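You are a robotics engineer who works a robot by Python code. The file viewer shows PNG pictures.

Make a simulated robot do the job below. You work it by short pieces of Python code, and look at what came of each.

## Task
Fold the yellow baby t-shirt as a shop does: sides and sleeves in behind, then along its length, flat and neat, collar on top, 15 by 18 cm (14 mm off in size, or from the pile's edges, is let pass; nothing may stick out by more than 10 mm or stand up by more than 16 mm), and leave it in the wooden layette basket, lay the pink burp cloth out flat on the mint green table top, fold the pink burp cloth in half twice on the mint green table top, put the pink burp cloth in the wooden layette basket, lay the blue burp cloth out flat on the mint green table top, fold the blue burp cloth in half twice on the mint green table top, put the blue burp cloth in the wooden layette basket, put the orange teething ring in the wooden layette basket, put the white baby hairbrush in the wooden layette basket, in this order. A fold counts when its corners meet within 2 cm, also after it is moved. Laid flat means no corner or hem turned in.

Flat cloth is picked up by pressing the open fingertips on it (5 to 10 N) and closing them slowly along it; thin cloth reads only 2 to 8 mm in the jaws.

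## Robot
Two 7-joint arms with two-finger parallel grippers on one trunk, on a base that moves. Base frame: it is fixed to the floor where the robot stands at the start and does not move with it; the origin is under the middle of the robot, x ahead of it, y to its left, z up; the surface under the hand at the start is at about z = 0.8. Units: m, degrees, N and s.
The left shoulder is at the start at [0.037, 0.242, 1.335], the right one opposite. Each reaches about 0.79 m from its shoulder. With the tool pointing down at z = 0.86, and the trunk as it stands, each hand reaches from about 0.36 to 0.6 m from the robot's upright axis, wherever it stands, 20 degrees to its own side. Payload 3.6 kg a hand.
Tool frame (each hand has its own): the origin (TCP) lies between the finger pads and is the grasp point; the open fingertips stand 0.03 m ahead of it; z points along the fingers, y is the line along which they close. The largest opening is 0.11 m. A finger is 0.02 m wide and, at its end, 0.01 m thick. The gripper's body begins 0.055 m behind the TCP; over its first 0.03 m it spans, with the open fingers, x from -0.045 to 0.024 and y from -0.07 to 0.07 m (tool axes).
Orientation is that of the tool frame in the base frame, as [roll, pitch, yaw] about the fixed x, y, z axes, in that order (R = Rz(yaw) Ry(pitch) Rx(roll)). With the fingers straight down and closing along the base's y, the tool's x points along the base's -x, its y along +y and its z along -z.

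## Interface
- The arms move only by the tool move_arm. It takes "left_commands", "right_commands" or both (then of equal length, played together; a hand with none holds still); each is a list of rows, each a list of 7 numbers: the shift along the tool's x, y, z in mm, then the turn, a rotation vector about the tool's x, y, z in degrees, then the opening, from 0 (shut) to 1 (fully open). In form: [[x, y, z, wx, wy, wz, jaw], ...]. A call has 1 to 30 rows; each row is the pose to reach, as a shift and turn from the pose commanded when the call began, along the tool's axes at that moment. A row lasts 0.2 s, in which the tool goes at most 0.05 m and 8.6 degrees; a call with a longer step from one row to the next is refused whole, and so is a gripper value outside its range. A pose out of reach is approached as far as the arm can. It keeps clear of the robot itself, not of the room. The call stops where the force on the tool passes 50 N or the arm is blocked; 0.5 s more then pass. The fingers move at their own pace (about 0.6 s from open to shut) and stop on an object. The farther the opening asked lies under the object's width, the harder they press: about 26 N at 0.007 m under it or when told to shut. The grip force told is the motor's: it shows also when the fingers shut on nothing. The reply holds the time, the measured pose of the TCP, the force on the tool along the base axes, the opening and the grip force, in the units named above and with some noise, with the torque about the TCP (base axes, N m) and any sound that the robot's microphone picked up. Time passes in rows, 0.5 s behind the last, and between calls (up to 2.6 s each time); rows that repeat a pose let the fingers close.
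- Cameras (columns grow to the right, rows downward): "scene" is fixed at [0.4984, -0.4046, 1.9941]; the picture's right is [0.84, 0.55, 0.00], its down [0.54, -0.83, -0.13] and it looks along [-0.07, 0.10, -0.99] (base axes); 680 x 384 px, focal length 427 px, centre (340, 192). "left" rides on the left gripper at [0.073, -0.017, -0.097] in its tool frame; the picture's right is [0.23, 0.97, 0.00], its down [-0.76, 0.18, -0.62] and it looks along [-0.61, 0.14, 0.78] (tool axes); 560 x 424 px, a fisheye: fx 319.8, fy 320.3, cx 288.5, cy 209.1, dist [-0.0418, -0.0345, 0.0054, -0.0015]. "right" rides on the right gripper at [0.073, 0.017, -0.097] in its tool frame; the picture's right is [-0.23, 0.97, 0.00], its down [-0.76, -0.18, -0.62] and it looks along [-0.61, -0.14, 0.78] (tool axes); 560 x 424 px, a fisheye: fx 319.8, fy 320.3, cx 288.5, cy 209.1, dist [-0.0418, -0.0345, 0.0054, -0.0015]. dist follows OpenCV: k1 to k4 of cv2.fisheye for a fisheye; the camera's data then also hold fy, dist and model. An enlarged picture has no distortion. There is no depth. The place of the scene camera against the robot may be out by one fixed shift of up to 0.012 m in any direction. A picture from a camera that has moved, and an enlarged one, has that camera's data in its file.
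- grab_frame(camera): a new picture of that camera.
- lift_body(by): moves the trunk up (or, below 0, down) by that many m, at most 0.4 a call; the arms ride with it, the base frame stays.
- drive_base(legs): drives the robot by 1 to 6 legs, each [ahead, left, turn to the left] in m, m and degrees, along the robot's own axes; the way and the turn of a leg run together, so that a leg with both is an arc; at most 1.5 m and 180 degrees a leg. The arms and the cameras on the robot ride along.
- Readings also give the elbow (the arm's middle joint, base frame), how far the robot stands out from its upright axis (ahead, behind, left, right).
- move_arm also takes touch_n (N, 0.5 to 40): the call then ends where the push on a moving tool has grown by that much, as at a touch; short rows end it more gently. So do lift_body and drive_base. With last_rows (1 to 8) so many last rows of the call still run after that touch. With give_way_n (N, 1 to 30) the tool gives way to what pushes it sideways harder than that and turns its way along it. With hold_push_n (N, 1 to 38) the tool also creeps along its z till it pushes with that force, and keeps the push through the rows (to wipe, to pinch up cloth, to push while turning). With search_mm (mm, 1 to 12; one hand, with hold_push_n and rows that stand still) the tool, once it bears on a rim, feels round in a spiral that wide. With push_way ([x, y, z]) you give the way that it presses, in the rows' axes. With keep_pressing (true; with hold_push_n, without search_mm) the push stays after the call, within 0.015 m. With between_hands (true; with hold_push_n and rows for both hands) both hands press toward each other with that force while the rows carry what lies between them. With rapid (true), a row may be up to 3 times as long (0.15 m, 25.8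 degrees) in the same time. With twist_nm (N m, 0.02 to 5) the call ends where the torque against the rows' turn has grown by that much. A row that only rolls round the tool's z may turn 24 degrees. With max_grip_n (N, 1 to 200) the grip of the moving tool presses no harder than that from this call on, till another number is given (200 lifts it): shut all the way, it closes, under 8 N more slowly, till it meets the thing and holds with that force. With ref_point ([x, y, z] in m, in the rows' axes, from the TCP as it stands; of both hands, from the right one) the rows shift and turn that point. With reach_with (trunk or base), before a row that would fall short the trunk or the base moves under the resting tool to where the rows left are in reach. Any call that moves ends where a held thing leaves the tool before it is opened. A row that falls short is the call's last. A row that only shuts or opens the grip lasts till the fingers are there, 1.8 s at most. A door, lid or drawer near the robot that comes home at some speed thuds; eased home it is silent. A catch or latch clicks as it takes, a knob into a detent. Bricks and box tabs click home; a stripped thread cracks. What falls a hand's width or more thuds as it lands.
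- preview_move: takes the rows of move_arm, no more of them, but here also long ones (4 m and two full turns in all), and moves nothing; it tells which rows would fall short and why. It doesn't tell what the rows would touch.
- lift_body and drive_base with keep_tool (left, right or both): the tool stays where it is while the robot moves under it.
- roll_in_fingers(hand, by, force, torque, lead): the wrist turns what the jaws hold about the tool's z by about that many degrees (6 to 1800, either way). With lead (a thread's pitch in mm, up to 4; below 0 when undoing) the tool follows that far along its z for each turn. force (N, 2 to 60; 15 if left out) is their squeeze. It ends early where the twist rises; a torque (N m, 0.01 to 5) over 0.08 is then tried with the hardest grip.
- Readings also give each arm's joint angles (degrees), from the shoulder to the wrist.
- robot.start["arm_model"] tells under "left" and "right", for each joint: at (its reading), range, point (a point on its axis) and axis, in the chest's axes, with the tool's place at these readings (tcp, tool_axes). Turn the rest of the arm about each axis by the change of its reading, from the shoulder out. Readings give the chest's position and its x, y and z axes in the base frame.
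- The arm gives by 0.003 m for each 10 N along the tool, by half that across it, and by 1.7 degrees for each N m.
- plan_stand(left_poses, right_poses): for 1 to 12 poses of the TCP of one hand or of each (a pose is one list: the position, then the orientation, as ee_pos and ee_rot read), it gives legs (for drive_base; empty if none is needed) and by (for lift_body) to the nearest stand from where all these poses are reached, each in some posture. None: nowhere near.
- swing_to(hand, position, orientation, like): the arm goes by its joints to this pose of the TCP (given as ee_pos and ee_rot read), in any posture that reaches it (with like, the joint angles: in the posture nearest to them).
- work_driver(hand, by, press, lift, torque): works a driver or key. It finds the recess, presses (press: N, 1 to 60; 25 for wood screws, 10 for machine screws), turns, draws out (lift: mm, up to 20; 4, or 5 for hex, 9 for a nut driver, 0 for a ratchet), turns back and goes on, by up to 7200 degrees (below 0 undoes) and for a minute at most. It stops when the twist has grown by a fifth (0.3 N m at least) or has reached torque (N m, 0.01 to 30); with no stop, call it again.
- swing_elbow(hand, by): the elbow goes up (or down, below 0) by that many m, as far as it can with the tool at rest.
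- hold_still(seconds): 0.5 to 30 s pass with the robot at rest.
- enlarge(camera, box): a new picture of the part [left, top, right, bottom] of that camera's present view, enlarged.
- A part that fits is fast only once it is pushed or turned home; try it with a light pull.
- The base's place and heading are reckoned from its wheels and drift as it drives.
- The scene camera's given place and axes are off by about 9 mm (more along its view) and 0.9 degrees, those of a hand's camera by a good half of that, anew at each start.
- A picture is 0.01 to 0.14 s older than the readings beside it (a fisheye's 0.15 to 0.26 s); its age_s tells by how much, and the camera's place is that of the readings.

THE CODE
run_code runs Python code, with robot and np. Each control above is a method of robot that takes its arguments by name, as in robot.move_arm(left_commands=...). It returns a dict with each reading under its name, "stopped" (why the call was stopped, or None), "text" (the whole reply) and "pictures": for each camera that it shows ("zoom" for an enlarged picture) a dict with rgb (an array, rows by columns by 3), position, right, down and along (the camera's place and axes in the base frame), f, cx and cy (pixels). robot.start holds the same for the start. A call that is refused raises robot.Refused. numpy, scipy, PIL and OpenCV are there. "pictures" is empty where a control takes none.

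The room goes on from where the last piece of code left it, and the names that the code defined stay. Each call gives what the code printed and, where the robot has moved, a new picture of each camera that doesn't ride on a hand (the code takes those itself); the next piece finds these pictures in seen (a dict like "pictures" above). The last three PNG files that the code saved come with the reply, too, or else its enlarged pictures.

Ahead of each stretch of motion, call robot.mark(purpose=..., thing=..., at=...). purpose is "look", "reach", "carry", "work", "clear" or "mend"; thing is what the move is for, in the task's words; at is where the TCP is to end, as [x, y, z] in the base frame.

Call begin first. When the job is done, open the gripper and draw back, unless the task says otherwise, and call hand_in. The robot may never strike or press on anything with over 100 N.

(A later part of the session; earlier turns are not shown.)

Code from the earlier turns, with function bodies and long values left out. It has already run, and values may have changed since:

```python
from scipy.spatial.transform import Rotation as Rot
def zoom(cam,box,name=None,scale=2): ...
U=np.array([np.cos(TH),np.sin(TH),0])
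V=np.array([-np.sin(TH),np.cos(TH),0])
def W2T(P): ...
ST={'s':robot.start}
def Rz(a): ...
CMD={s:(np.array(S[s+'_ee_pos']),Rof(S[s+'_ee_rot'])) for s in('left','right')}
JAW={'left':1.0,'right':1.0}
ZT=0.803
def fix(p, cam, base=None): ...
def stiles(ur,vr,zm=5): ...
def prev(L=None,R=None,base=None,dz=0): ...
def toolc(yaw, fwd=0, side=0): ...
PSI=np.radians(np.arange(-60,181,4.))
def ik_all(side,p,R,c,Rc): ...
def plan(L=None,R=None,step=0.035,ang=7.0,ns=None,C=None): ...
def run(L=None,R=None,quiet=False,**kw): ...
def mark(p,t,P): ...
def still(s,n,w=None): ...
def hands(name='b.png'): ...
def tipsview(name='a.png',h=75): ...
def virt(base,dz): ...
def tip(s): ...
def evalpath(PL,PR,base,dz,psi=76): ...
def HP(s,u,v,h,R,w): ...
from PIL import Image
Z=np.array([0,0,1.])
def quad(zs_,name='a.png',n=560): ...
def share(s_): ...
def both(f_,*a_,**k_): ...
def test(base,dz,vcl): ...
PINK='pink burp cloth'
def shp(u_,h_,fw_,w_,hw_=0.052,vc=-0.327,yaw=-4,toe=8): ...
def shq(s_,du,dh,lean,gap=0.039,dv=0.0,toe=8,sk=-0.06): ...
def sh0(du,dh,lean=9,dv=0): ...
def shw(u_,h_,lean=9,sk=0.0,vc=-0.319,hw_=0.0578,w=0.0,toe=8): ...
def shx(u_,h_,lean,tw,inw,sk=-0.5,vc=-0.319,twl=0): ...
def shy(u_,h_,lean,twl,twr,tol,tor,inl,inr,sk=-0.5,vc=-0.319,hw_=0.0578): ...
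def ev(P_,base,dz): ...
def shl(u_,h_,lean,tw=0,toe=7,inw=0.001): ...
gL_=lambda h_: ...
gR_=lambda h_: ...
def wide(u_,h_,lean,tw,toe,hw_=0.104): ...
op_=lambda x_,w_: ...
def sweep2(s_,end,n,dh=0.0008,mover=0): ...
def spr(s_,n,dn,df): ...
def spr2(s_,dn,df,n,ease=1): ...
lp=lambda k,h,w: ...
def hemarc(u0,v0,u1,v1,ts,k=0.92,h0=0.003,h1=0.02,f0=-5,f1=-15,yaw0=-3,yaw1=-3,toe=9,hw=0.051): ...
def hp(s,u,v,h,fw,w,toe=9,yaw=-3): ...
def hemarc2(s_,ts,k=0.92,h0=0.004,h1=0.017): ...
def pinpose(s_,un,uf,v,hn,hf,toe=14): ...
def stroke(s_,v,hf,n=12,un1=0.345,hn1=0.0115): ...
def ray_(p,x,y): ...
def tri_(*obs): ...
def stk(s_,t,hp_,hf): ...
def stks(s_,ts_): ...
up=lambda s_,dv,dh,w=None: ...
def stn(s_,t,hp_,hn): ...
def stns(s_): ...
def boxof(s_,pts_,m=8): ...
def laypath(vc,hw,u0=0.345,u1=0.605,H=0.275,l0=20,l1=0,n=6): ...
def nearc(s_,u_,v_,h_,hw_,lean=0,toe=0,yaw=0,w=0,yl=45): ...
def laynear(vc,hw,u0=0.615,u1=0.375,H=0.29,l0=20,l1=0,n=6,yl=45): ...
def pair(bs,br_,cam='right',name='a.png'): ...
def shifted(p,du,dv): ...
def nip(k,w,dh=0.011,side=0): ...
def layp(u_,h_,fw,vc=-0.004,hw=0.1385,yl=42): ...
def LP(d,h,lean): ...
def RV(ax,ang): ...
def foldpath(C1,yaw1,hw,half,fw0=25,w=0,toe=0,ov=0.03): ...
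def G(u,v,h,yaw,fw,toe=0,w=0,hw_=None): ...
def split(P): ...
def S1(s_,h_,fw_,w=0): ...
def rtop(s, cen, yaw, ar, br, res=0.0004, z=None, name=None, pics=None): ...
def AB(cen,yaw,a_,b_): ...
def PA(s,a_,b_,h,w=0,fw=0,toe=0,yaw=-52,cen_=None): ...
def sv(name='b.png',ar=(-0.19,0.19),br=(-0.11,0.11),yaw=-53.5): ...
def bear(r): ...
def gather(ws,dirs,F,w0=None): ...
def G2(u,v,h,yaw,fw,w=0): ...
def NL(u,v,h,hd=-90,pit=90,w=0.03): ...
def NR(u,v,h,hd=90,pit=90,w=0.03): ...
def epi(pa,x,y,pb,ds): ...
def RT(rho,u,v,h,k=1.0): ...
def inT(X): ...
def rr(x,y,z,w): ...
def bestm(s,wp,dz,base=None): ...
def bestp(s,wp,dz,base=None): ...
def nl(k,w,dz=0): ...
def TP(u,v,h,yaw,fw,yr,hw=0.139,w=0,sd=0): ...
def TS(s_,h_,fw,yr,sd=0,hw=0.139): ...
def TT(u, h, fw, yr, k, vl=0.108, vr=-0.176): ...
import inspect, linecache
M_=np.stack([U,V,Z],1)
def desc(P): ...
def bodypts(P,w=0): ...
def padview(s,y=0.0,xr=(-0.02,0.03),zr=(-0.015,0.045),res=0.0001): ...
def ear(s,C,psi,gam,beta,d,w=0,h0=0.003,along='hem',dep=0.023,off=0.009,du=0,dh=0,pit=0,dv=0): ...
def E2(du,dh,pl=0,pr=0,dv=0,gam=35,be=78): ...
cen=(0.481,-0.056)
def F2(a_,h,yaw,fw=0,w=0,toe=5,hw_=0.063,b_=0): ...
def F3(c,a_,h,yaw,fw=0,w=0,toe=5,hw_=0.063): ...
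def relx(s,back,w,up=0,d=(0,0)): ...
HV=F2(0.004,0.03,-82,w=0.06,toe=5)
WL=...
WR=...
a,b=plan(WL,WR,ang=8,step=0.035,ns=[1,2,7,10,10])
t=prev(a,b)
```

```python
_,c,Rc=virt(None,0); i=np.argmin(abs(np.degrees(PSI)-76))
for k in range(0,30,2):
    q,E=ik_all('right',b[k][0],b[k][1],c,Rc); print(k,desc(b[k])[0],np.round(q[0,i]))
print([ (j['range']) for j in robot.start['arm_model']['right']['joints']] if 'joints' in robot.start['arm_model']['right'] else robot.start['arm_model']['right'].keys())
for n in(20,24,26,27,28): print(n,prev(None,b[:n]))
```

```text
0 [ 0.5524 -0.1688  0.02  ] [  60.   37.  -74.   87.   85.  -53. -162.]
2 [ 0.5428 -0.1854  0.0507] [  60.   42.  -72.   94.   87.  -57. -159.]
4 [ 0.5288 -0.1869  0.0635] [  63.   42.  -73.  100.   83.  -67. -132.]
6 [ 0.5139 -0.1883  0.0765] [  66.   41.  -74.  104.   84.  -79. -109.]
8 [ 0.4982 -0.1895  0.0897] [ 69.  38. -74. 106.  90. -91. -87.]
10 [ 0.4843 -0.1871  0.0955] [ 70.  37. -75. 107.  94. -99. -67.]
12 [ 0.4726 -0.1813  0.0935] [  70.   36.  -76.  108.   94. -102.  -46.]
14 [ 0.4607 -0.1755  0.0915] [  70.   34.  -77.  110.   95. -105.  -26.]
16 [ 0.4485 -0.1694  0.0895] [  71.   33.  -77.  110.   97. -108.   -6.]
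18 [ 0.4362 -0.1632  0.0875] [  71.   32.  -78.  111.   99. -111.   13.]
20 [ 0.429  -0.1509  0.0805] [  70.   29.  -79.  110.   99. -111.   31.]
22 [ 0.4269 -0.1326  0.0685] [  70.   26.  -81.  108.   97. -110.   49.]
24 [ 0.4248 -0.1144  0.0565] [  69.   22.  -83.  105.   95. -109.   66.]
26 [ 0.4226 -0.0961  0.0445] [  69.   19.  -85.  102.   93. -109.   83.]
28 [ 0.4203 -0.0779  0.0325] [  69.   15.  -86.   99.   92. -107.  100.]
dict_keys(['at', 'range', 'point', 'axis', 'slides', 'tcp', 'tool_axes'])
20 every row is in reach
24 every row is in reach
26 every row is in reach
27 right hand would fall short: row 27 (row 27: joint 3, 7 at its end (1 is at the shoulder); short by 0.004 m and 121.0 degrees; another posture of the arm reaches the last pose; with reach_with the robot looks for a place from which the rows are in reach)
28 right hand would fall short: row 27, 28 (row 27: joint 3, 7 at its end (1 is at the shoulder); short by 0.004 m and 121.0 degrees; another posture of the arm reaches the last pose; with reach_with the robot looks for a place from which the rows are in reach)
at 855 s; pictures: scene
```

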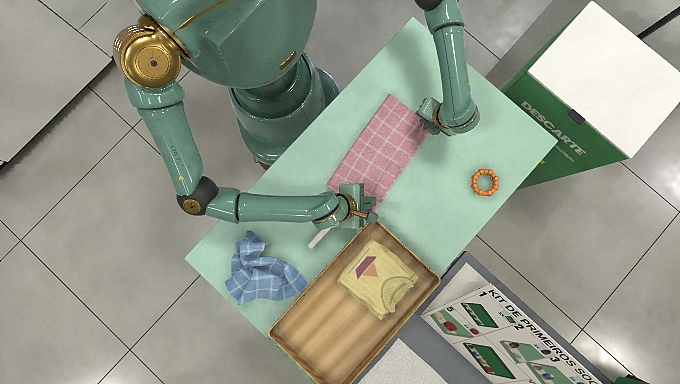

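```python
mark('clear',PINK,a[9][0]); r=run(a[:10],b[:10],quiet=True)
t=prev(a[10:],b[10:]); print(t)
if t.startswith('every') and not r['stopped']:
    mark('reach',PINK,a[-1][0]); run(a[10:],b[10:])
P_=hands('a.png'); sv('b.png',yaw=-82)
```

```text
every row is in reach
t 862.1 stopped: None
 left: tip uvh [ 0.5438 -0.0507  0.0247] F [-0.1, -0.2, -0.2] w 0.061 g 0.1 q [  66   -3  -59   50   88 -115  -90] elbow [0.34 0.13 1.06]
 right: tip uvh [ 0.4189 -0.0682  0.0274] F [-0.9, 0.3, 1.0] w 0.061 g 0.1 q [  68   14  -86   97   91 -107  108] elbow [ 0.33 -0.35  1.06]
 base [-0.    -0.065] -0.6 chest z 1.2149
  ["left joints allow a turn about the tool's z of: [80.0, -260.0]", "right joints allow a turn about the tool's z of: [60.0, -280.0]"]
at 862 s; pictures: scene, a.png, b.png
```

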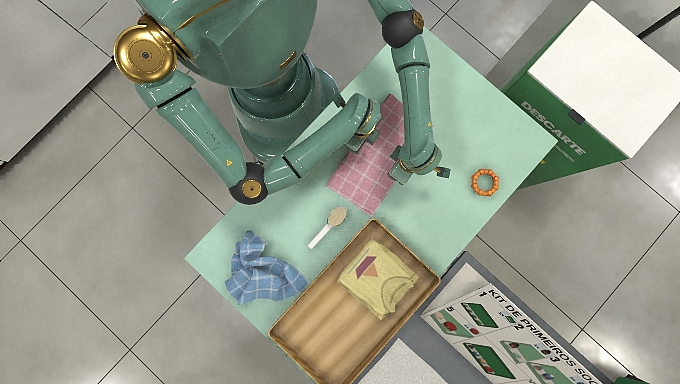

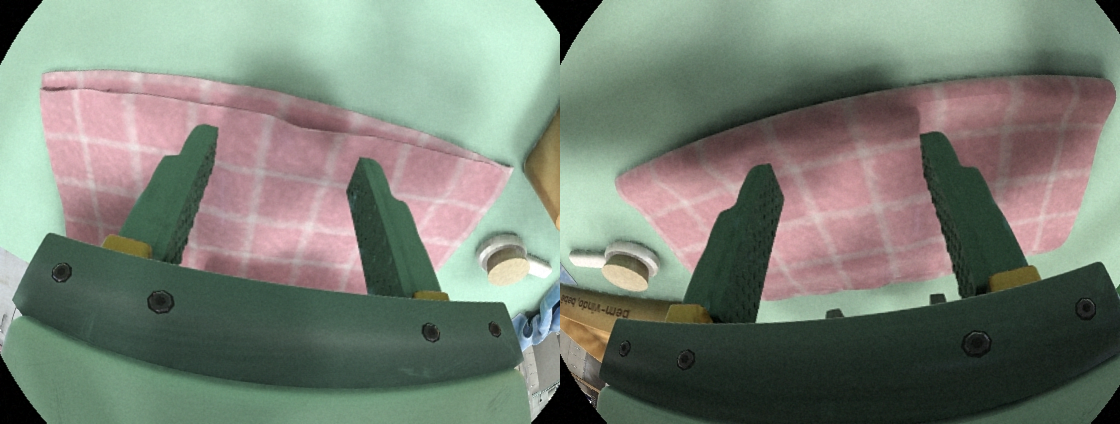

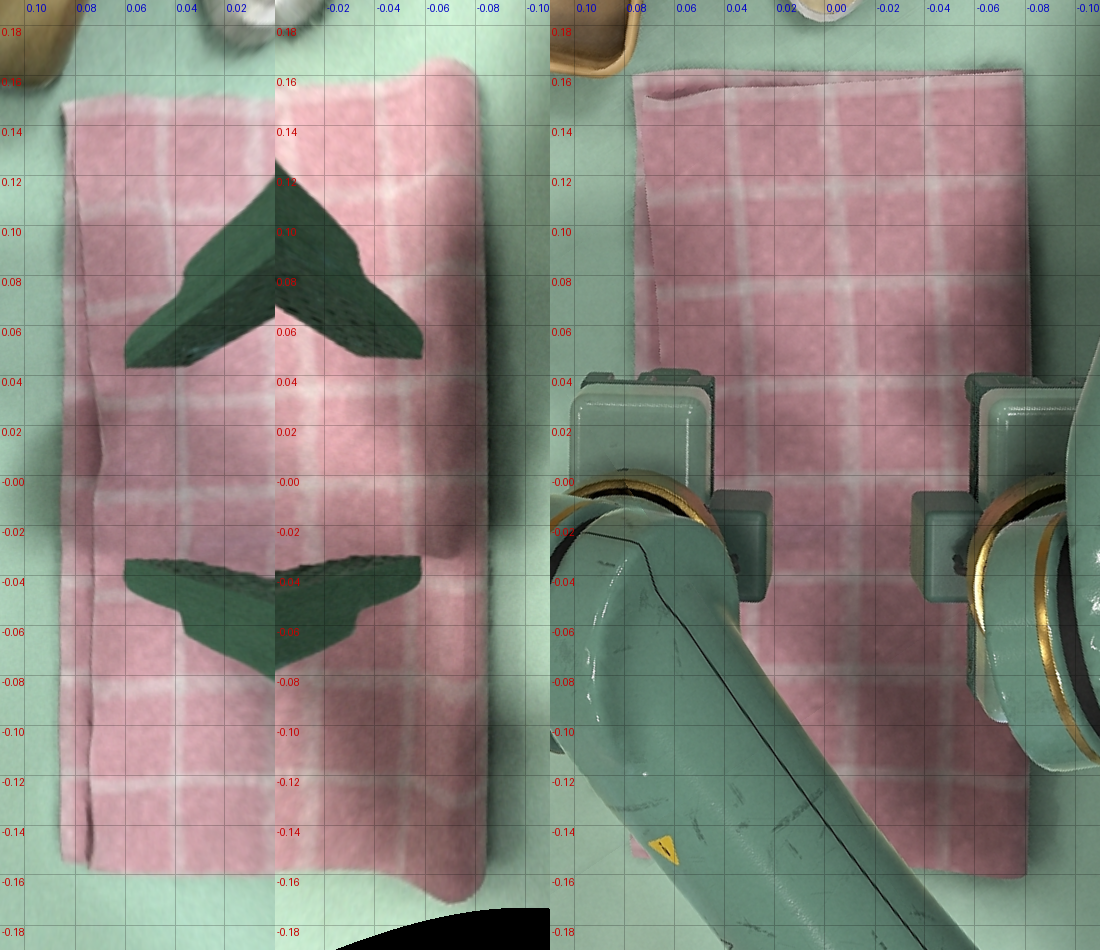

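```python
bl=robot.grab_frame(camera='left')['pictures']['left']
pl_=[fix(bl,'left',bl)]+[fix(zoom('left',bx),'left',bl) for bx in([25,50,135,160],[430,120,530,220],[200,50,380,200])]
sp=stiles((0.35,0.62),(-0.25,0.14),6); cs=(cen[0]-0.009,cen[1]+0.003)
r1=np.hstack([rtop('left',cen,-82,(0.12,0.18),(0.04,0.10),0.00015,z=ZT-0.003,pics=pl_),rtop('scene',cs,-82,(0.12,0.18),(0.04,0.10),0.00015,pics=sp),rtop('left',cen,-82,(-0.03,0.03),(0.04,0.10),0.00015,z=ZT-0.003,pics=pl_)])
r2=np.hstack([rtop('left',cen,-82,(-0.18,-0.12),(0.04,0.10),0.00015,z=ZT-0.003,pics=pl_),rtop('scene',cs,-82,(-0.18,-0.12),(0.04,0.10),0.00015,pics=sp),rtop('right',cen,-82,(-0.03,0.03),(-0.10,-0.04),0.00015,z=ZT+0.003)])
Image.fromarray(np.vstack([r1[:400,:1200],r2[:400,:1200]])).save('a.png')
quad([pl_[1],pl_[2]],'b.png',600)
```

```text
at 862 s; pictures: a.png, b.png
```

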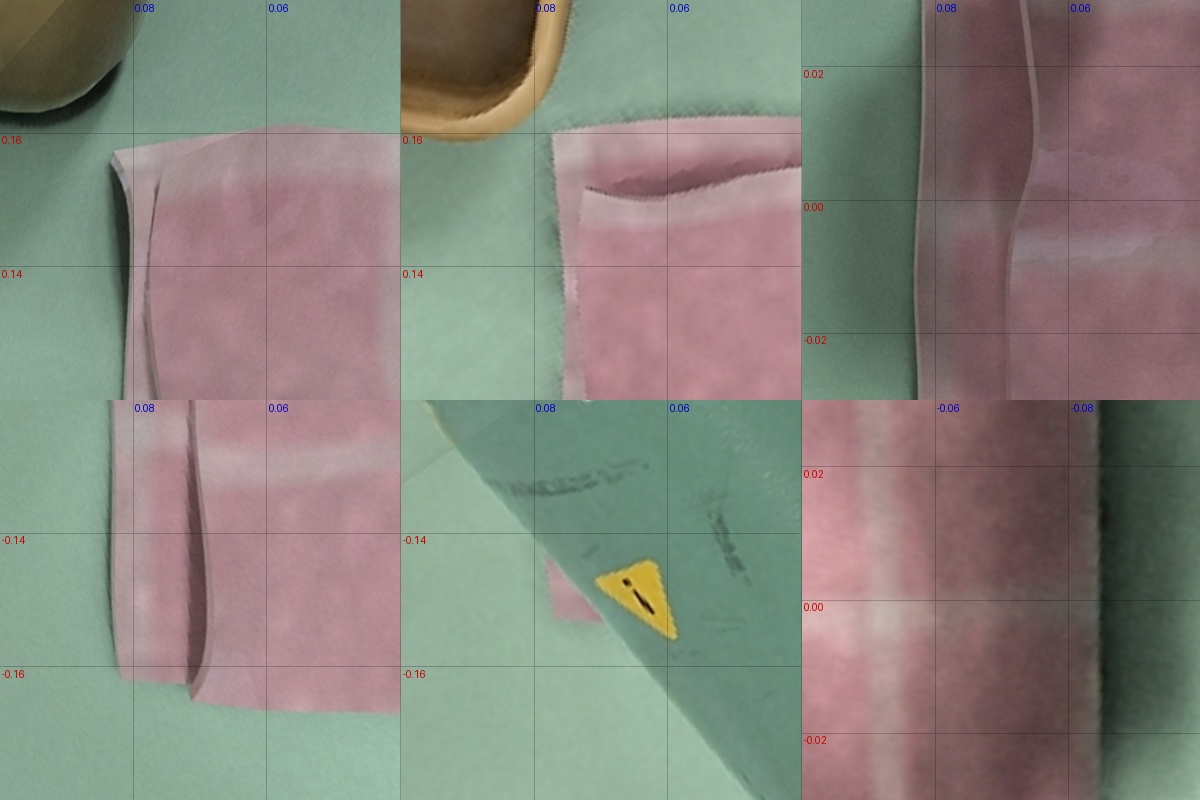

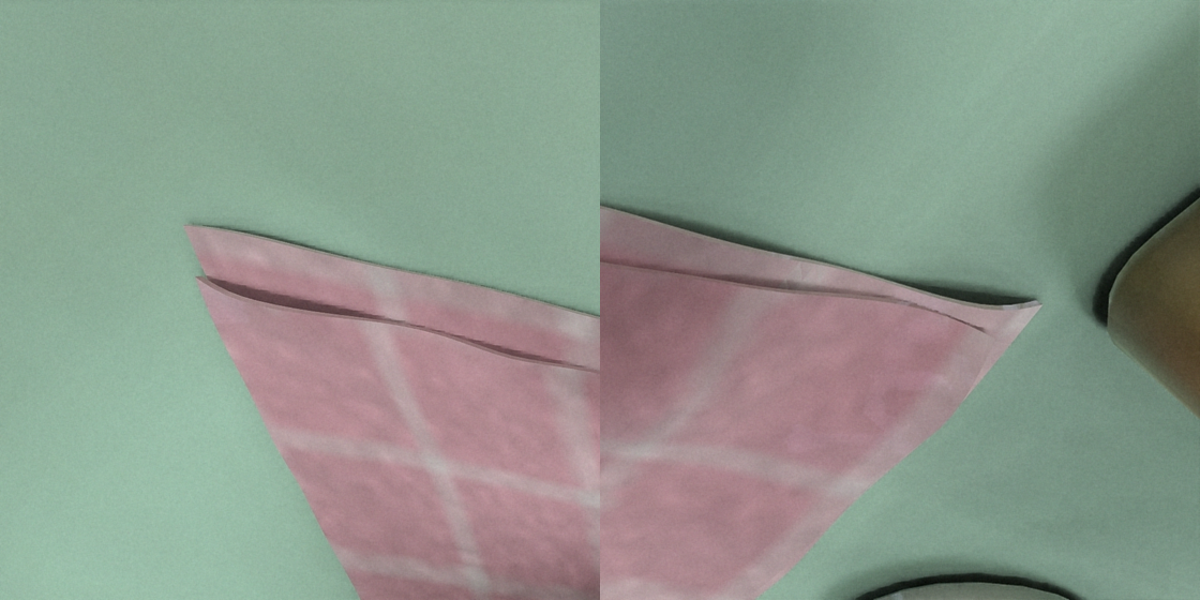

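```python
ea=Rz(-82)@U; eb=Rz(-82)@V
tq0={s:np.array(ST['s'][s+'_ft_torque']) for s in('left','right')}
WL=[PA('left',0.0,0.063,0.004,0.06,fw=-0.5,toe=4,yaw=-82)]; WR=[PA('right',0.002,-0.066,0.006,0.06,toe=4,yaw=-82)]
print(ev([[WL[0],WR[0]]],None,0))
a,b=plan(WL,WR,ns=[2]); mark('reach',PINK,WL[-1][0]); r=run(a,b,quiet=True)
r=run(still('left',5),still('right',5),hold_push_n=9); bear(r)
```

```text
(23.0, 0.017, 48.0, 0.147)
t 864.9 stopped: None
 left: tip uvh [ 0.5434 -0.0484 -0.0037] F [-0.4, -0.1, 10.1] w 0.058 g 1.2 q [  64   -3  -60   47   83 -109  -94] elbow [0.33 0.13 1.05]
 right: tip uvh [ 0.4166 -0.0667 -0.0019] F [-1.0, -0.4, 9.0] w 0.0601 g 0.1 q [  65   12  -87   93   87 -104  105] elbow [ 0.33 -0.35  1.05]
 base [-0.    -0.065] -0.6 chest z 1.215
  ["left joints allow a turn about the tool's z of: [70.0, -270.0]", "right joints allow a turn about the tool's z of: [70.0, -270.0]"]
left load at a=0.0146 of +-0.031
right load at a=-0.0035 of +-0.032
at 865 s; pictures: scene
```

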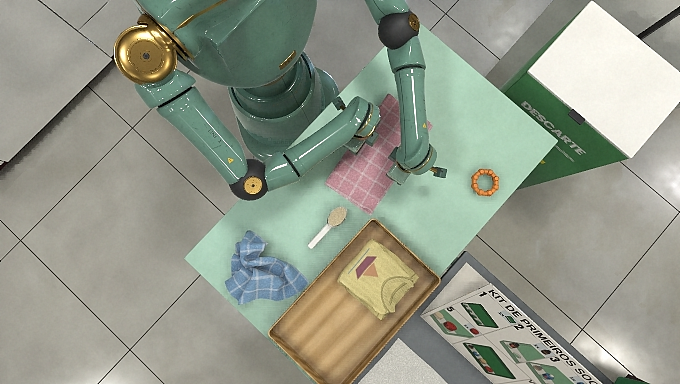

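```python
def gather(ws,dirs,F,dfw={}):
    P={}
    for s,d in dirs.items():
        p,R=CMD[s]; w_0=JAW[s]*0.11; y=R[:,1]*np.sign(R[:,1]@d); y=y-Z*(y@Z)
        if s in dfw:
            R2=Rot.from_rotvec(-eb*np.radians(dfw[s])).as_matrix()@R; p=p+0.03*(R[:,2]-R2[:,2]); R=R2
        wl=[w_0]+list(ws); wp=list(ws)+[ws[-1]]
        P[s]=[(p+y*(w_0-max(x,0.004))/2,R,w/0.11) for w,x in zip(wl,wp)]
    return run(P.get('left'),P.get('right'),hold_push_n=F)
mark('work',PINK,CMD['left'][0]+0.017*ea)
r=gather([0.055,0.05,0.045,0.04,0.035,0.03,0.026],{'left':ea,'right':ea},9,{'left':0.3}); bear(r)
sv(yaw=-82); tipsview('a.png',90)
```

```text
t 866.9 stopped: None
 left: tip uvh [ 0.5455 -0.0642 -0.0035] F [-0.1, 1.6, 10.0] w 0.025 g 0.6 q [  65   -7  -61   42   82 -107  -96] elbow [0.33 0.11 1.06]
 right: tip uvh [ 0.4188 -0.0823 -0.0019] F [0.1, 1.0, 10.1] w 0.0252 g 0.6 q [  65   15  -87   95   87 -104  103] elbow [ 0.33 -0.36  1.05]
 base [-0.    -0.065] -0.6 chest z 1.215
  ["left joints allow a turn about the tool's z of: [70.0, -270.0]", "right joints allow a turn about the tool's z of: [70.0, -270.0]"]
left load at a=0.0068 of +-0.015
right load at a=-0.0010 of +-0.015
at 867 s; pictures: scene, b.png, a.png
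```

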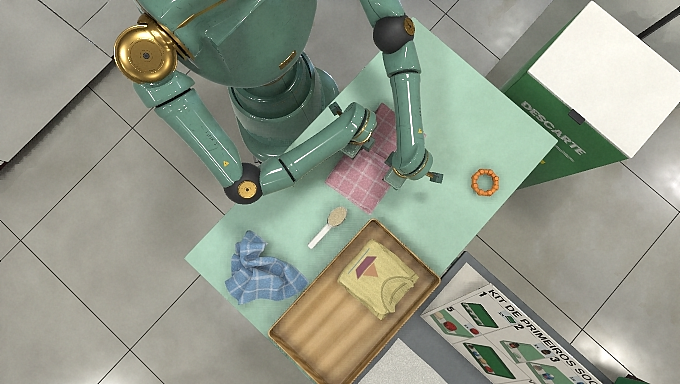

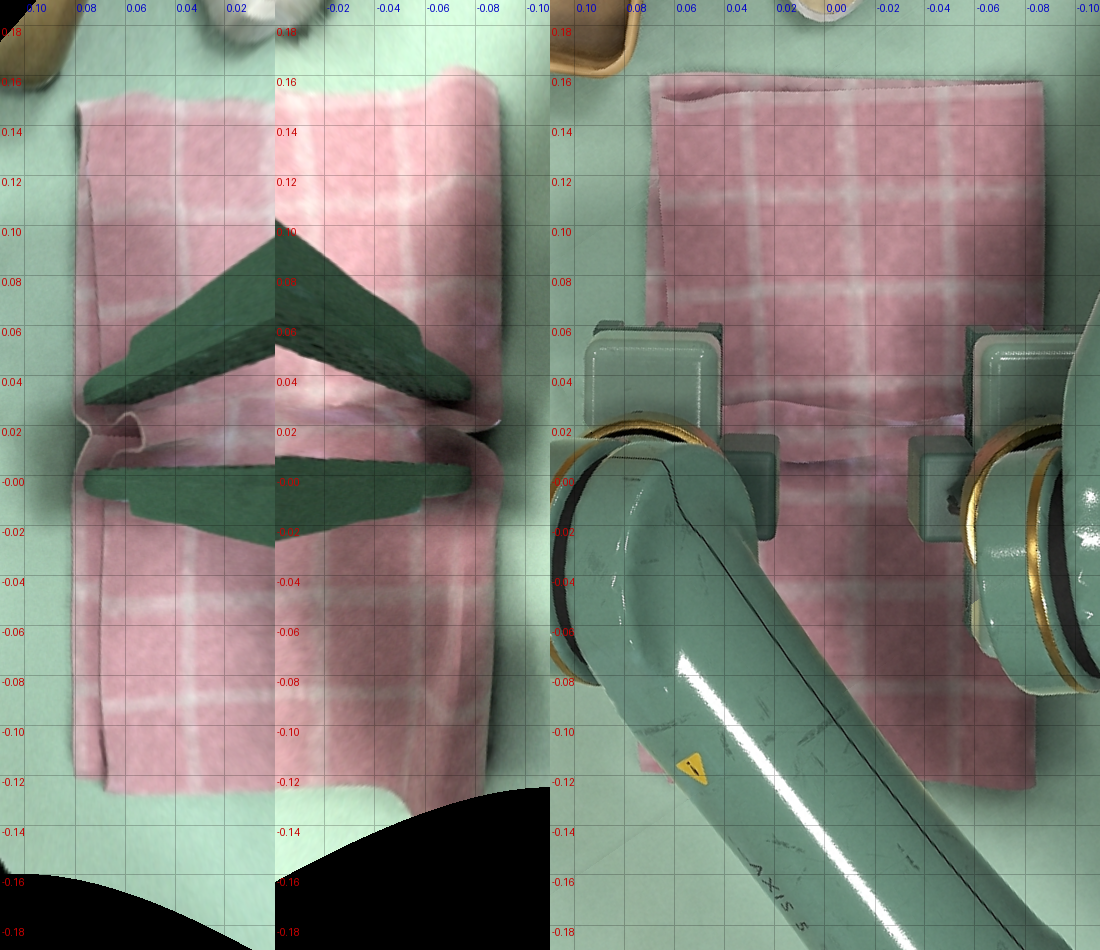

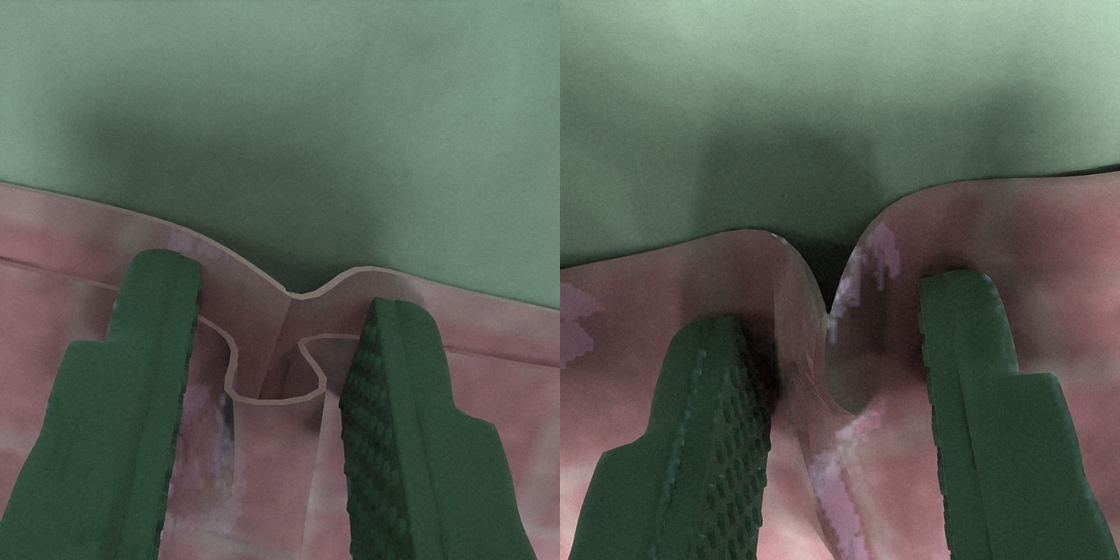

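```python
JAW['left']=JAW['right']=0.025/0.11
mark('work',PINK,CMD['left'][0]+0.011*ea)
r=gather([0.021,0.016,0.012,0.0,0.0],{'left':ea,'right':ea},8)
sv(yaw=-82); tipsview('a.png',90)
```

```text
t 873.1 stopped: None
 left: tip uvh [ 0.5468 -0.0745 -0.0036] F [-1.5, 1.4, 8.1] w 0.0088 g 25.2 q [  66   -9  -60   38   81 -105  -97] elbow [0.33 0.1  1.07]
 right: tip uvh [ 0.4212 -0.0927 -0.002 ] F [0.0, 1.5, 8.2] w 0.0047 g 8.0 q [  65   17  -86   96   87 -103  103] elbow [ 0.32 -0.37  1.05]
 base [-0.    -0.065] -0.6 chest z 1.2149
  ["left joints allow a turn about the tool's z of: [70.0, -270.0]", "right joints allow a turn about the tool's z of: [70.0, -270.0]"]
at 873 s; pictures: scene, b.png, a.png
```

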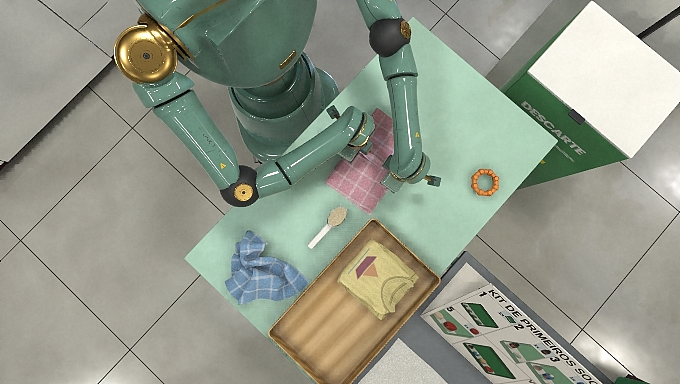

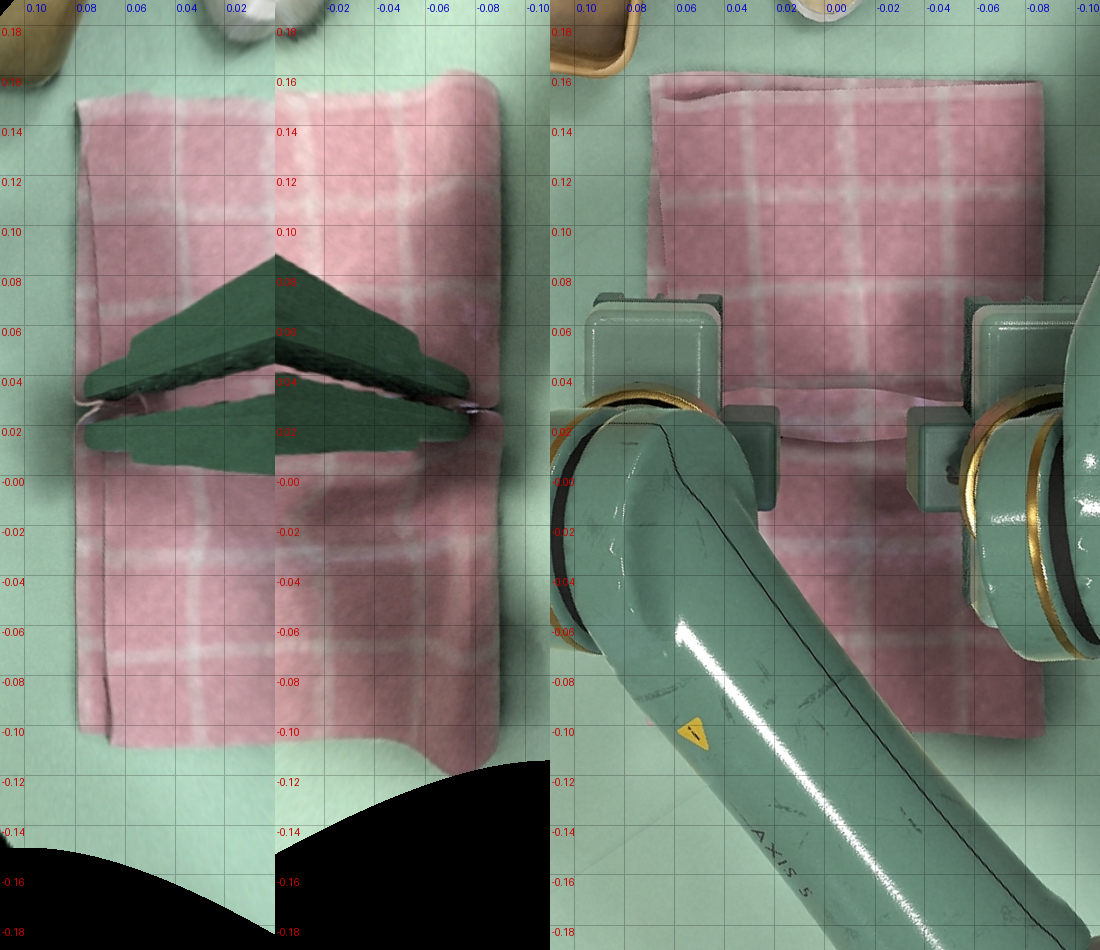

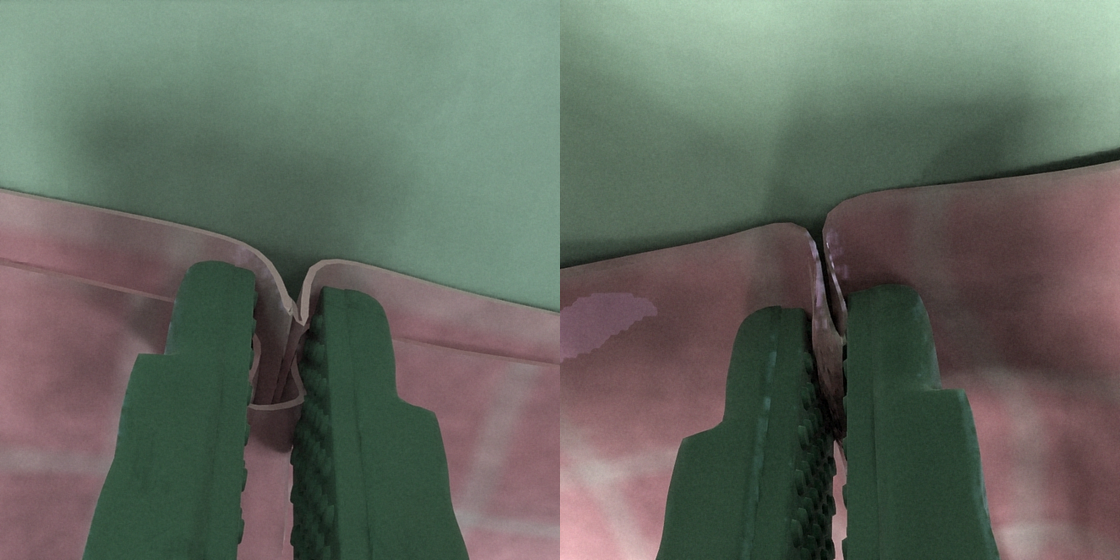

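```python
tl,tr=tip('left'),tip('right'); cc=(tl[:2]+tr[:2])/2; dv=tl[:2]-tr[:2]; hw2=np.linalg.norm(dv)/2; y0=np.degrees(np.arctan2(-dv[0],dv[1])); print(cc,hw2,y0)
def G2(u,v,h,yaw,fw,w=0,toe=4): return G(u,v,h,yaw,fw,toe,w,hw2)
YL=-58; c2=(0.525,-0.075)
def L2(a_,h,fw,w=0): q=AB(c2,YL,a_,0); return G2(q[0],q[1],h,YL,fw,w)
P=[G2(cc[0],cc[1],0.014,y0,0),G2(cc[0],cc[1],0.06,y0,0),G2(cc[0]+0.012,cc[1]-0.002,0.115,y0+5,3),L2(0.03,0.155,10)]
LAY=[L2(*x) for x in((0.012,0.141,14),(-0.012,0.130,17),(-0.04,0.119,20),(-0.07,0.10,20),(-0.108,0.066,18),(-0.137,0.037,15),(-0.154,0.019,13),(-0.162,0.012,12))]
a,b=plan(*split(P),step=0.025,ang=5.5); t=prev(a,b); print(len(a),t,evalpath(a,b,None,0),ev(LAY,None,0))
if t.startswith('every'):
    mark('work',PINK,P[-1][0][0]); r=run(a,b)
    P_=hands('b.png'); zs=[zoom('left',[170,30,350,210]),zoom('right',[230,30,410,210])]
    for z in zs: z['rgb']=np.clip((z['rgb']/255.)**0.75*255,0,255).astype(np.uint8)
    quad(zs,'a.png',700)
```

```text
[ 0.484  -0.0836] 0.06347676758252167 -81.76500882887683
10 every row is in reach (17, np.float64(0.013), 40, np.float64(0.149)) (13.0, 0.034, 65.0, 0.124)
t 875.7 stopped: None
 left: tip uvh [ 0.5953 -0.0665  0.147 ] F [0.1, 0.0, -0.1] w 0.0086 g 24.5 q [  74   -1  -50   54   94 -119  -65] elbow [0.36 0.15 1.11]
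 right: tip uvh [ 0.4871 -0.1358  0.1491] F [-1.1, 0.4, 0.3] w 0.0042 g 6.2 q [  84   19  -82   98  111 -124   86] elbow [ 0.36 -0.38  1.15]
 base [-0.    -0.065] -0.6 chest z 1.2156
  ["left joints allow a turn about the tool's z of: [100.0, -240.0]", "right joints allow a turn about the tool's z of: [90.0, -270.0]"]
at 877 s; pictures: scene, b.png, a.png
```

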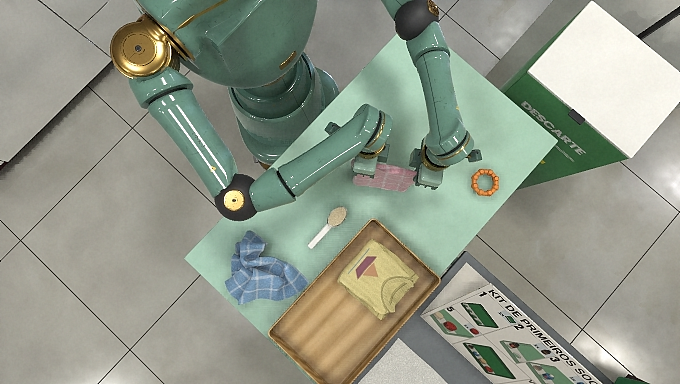

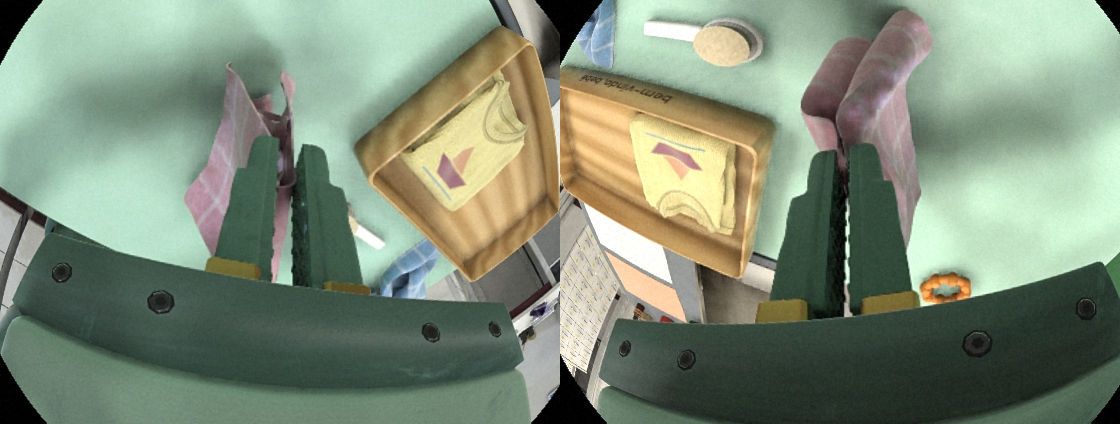

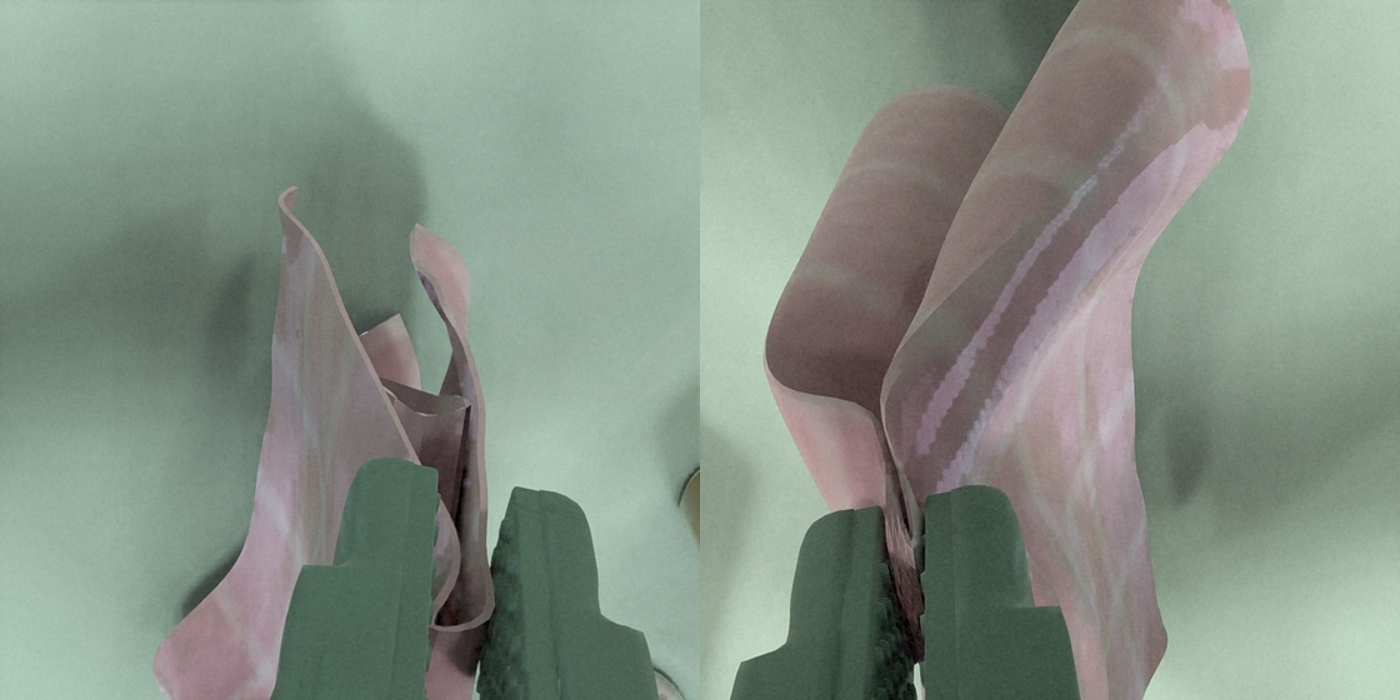

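```python
bl=robot.grab_frame(camera='left')['pictures']['left']; bs=robot.grab_frame(camera='scene')['pictures']['scene']
z0=fix(zoom('left',[215,50,315,150]),'left',bl); z1=fix(zoom('scene',[345,150,425,200]),'scene',bs)
g=lambda z:np.clip((z['rgb']/255.)**0.7*255,0,255).astype(np.uint8)
Image.fromarray(g(z0)).resize((1000,1000),Image.LANCZOS).save('a.png'); im=Image.fromarray(g(z1)); print(im.size); im.resize((im.size[0]*2,im.size[1]*2),Image.LANCZOS).save('b.png')
print(np.round(W2T(z0['position'])-[0,0,ZT],3))
```

```text
(680, 384)
[0.644 0.007 0.264]
at 877 s; pictures: a.png, b.png
```

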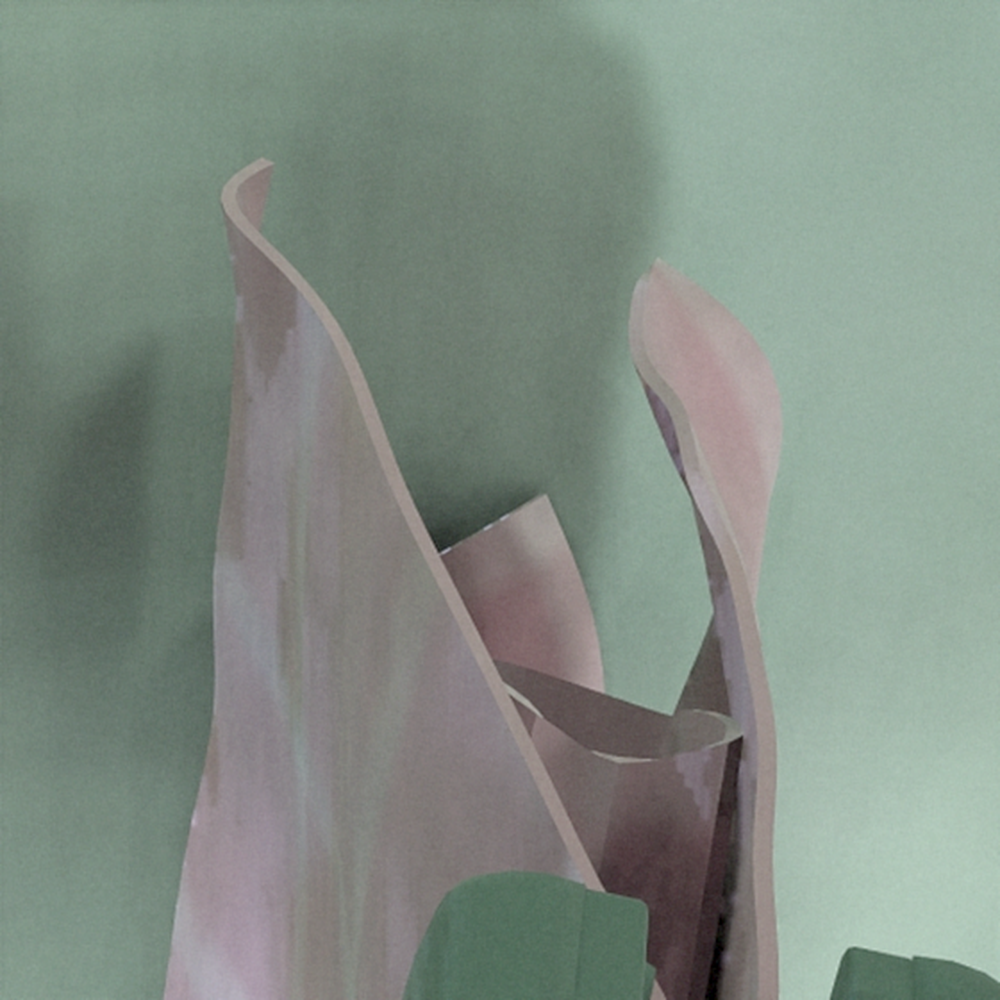

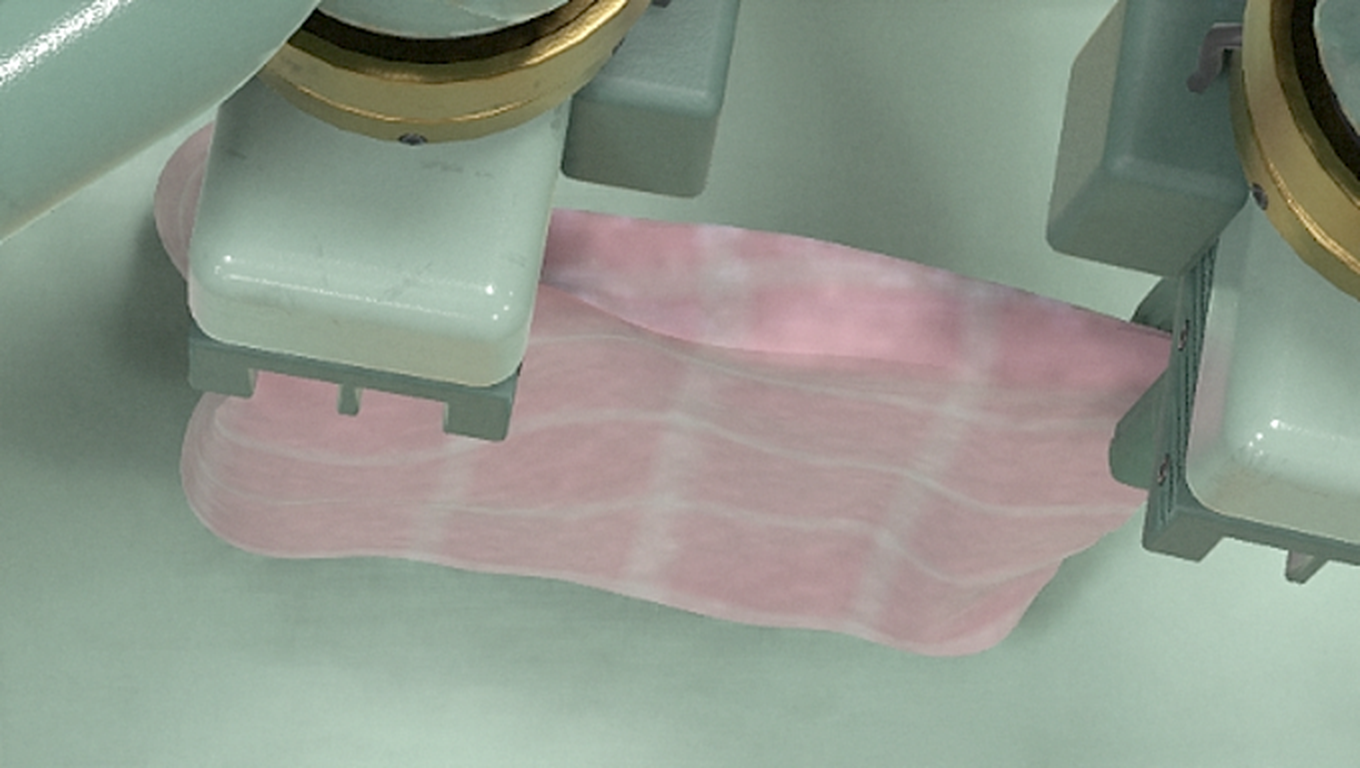

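```python
def TL(u,v,h,yaw,tau,tl_,tr_,wl=0,dl=0,L=0.126,fw=0):
    Q=Rz(yaw); a_=Q@U; b_=Q[:,1]; d=np.cos(np.radians(tau))*b_-np.sin(np.radians(tau))*Z
    rot=lambda t:Rot.from_rotvec(-a_*np.radians(t)).as_matrix()
    Rl_=rot(tl_)@Q@toolc(-90,fw,0); Rr_=rot(tr_)@Q@toolc(90,fw,0); q=np.array([u,v,h])+L*d+dl*(M_.T@Rl_[:,2])
    return [HP('left',q[0],q[1],q[2],Rl_,wl),HP('right',u,v,h,Rr_,0)]
print(desc(TL(0.487,-0.136,0.153,-58,0,4,-4,fw=10)[0]),desc(CMD['left']))
for yaw in(-20,0,20,40,60,80):
    best=[]
    for u_ in(0.45,0.5,0.55):
        for v_ in(-0.15,-0.05,0.05):
            for dz in(0,0.1):
                e=ev([TL(u_,v_,0.33,yaw,70,78,55)],None,dz); best.append((min(e[0],e[1]*1000,e[3]*500),u_,v_,dz,e))
    print(yaw,sorted(best,reverse=True)[:2])
```

```text
(array([ 0.5939, -0.0692,  0.1482]), array([ 0.85,  0.53, -0.07]), array([ 0.03, -0.18, -0.98])) (array([ 0.5953, -0.0665,  0.147 ]), array([ 0.85,  0.52, -0.07]), array([ 0.03, -0.19, -0.98]))
-20 [(-16.0, 0.5, -0.15, 0, (-16.0, 0.071, 27.0, 0.256)), (-16.0, 0.45, -0.15, 0.1, (-16.0, 0.071, 44.0, 0.238))]
0 [(-16.0, 0.55, -0.15, 0, (-16.0, 0.071, 31.0, 0.27)), (-16.0, 0.5, -0.15, 0.1, (-16.0, 0.071, 46.0, 0.252))]
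20 [(-16.0, 0.55, -0.15, 0.1, (-16.0, 0.071, 55.0, 0.263)), (-16.0, 0.55, -0.15, 0, (-16.0, 0.071, 65.0, 0.24))]
40 [(4.0, 0.55, -0.15, 0.1, (4.0, 0.071, 80.0, 0.183)), (3.0, 0.55, -0.05, 0.1, (3.0, 0.071, 53.0, 0.222))]
60 [(25.0, 0.55, -0.15, 0.1, (25.0, 0.071, 98.0, 0.112)), (16.0, 0.55, -0.05, 0.1, (16.0, 0.071, 79.0, 0.139))]
80 [(29.0, 0.55, -0.15, 0.1, (29.0, 0.071, 92.0, 0.081)), (28.0, 0.55, -0.05, 0.1, (28.0, 0.071, 96.0, 0.084))]
at 877 s; pictures: none, as the robot has not moved
```

```python
for fin in((0.55,-0.13,0.32,65),(0.55,-0.10,0.30,68),(0.57,-0.13,0.30,65)):
    P=[TL(0.49,-0.135,0.21,-52,0,4,-4,fw=8),TL(0.51,-0.14,0.27,-10,4,9,-2,fw=4),TL(0.53,-0.135,0.295,32,22,29,13),TL(*fin,70,78,56)]
    a,b=plan(*split(P),step=0.035,ang=7.5); print(fin,len(a),prev(a,b),evalpath(a,b,None,0),ev([P[-1]],None,0))
```

```text
(0.55, -0.13, 0.32, 65) 23 every row is in reach (7, np.float64(0.029), 57, np.float64(0.08)) (7.0, 0.07, 105.0, 0.08)
(0.55, -0.1, 0.3, 68) 24 every row is in reach (14, np.float64(0.029), 57, np.float64(0.081)) (14.0, 0.07, 103.0, 0.081)
(0.57, -0.13, 0.3, 65) 23 every row is in reach (17, np.float64(0.029), 57, np.float64(0.102)) (18.0, 0.07, 101.0, 0.102)
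at 877 s; pictures: scene
```

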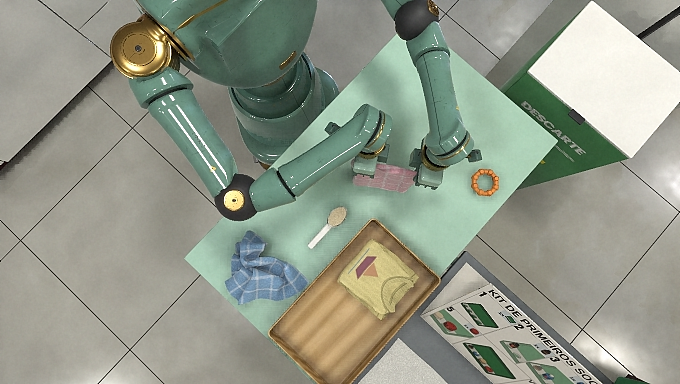

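```python
mark('mend',PINK,a[-1][0]); r=run(a,b)
P_=hands('b.png'); zs=[zoom('left',[190,10,390,210]),zoom('right',[190,10,390,210])]
for z in zs: z['rgb']=np.clip((z['rgb']/255.)**0.75*255,0,255).astype(np.uint8)
quad(zs,'a.png',700); zoom('scene',[340,140,480,260],'top.png',1.6)
```

```text
t 882.6 stopped: None
 left: tip uvh [ 0.5303 -0.1124  0.1762] F [0.9, 0.1, -0.1] w 0.0028 g 9.4 q [ 36  16 -61 113  -6 -64  72] elbow [0.23 0.24 0.95]
 right: tip uvh [ 0.569  -0.1302  0.296 ] F [-2.8, 1.0, -0.8] w 0.0041 g 6.1 q [ 101   11  -93  102   95 -140  -19] elbow [ 0.37 -0.34  1.24]
 base [-0.    -0.065] -0.6 chest z 1.2147
  ["left joints allow a turn about the tool's z of: [350.0, -80.0]", "right joints allow a turn about the tool's z of: [190.0, -150.0]"]
at 884 s; pictures: scene, b.png, a.png, top.png
```

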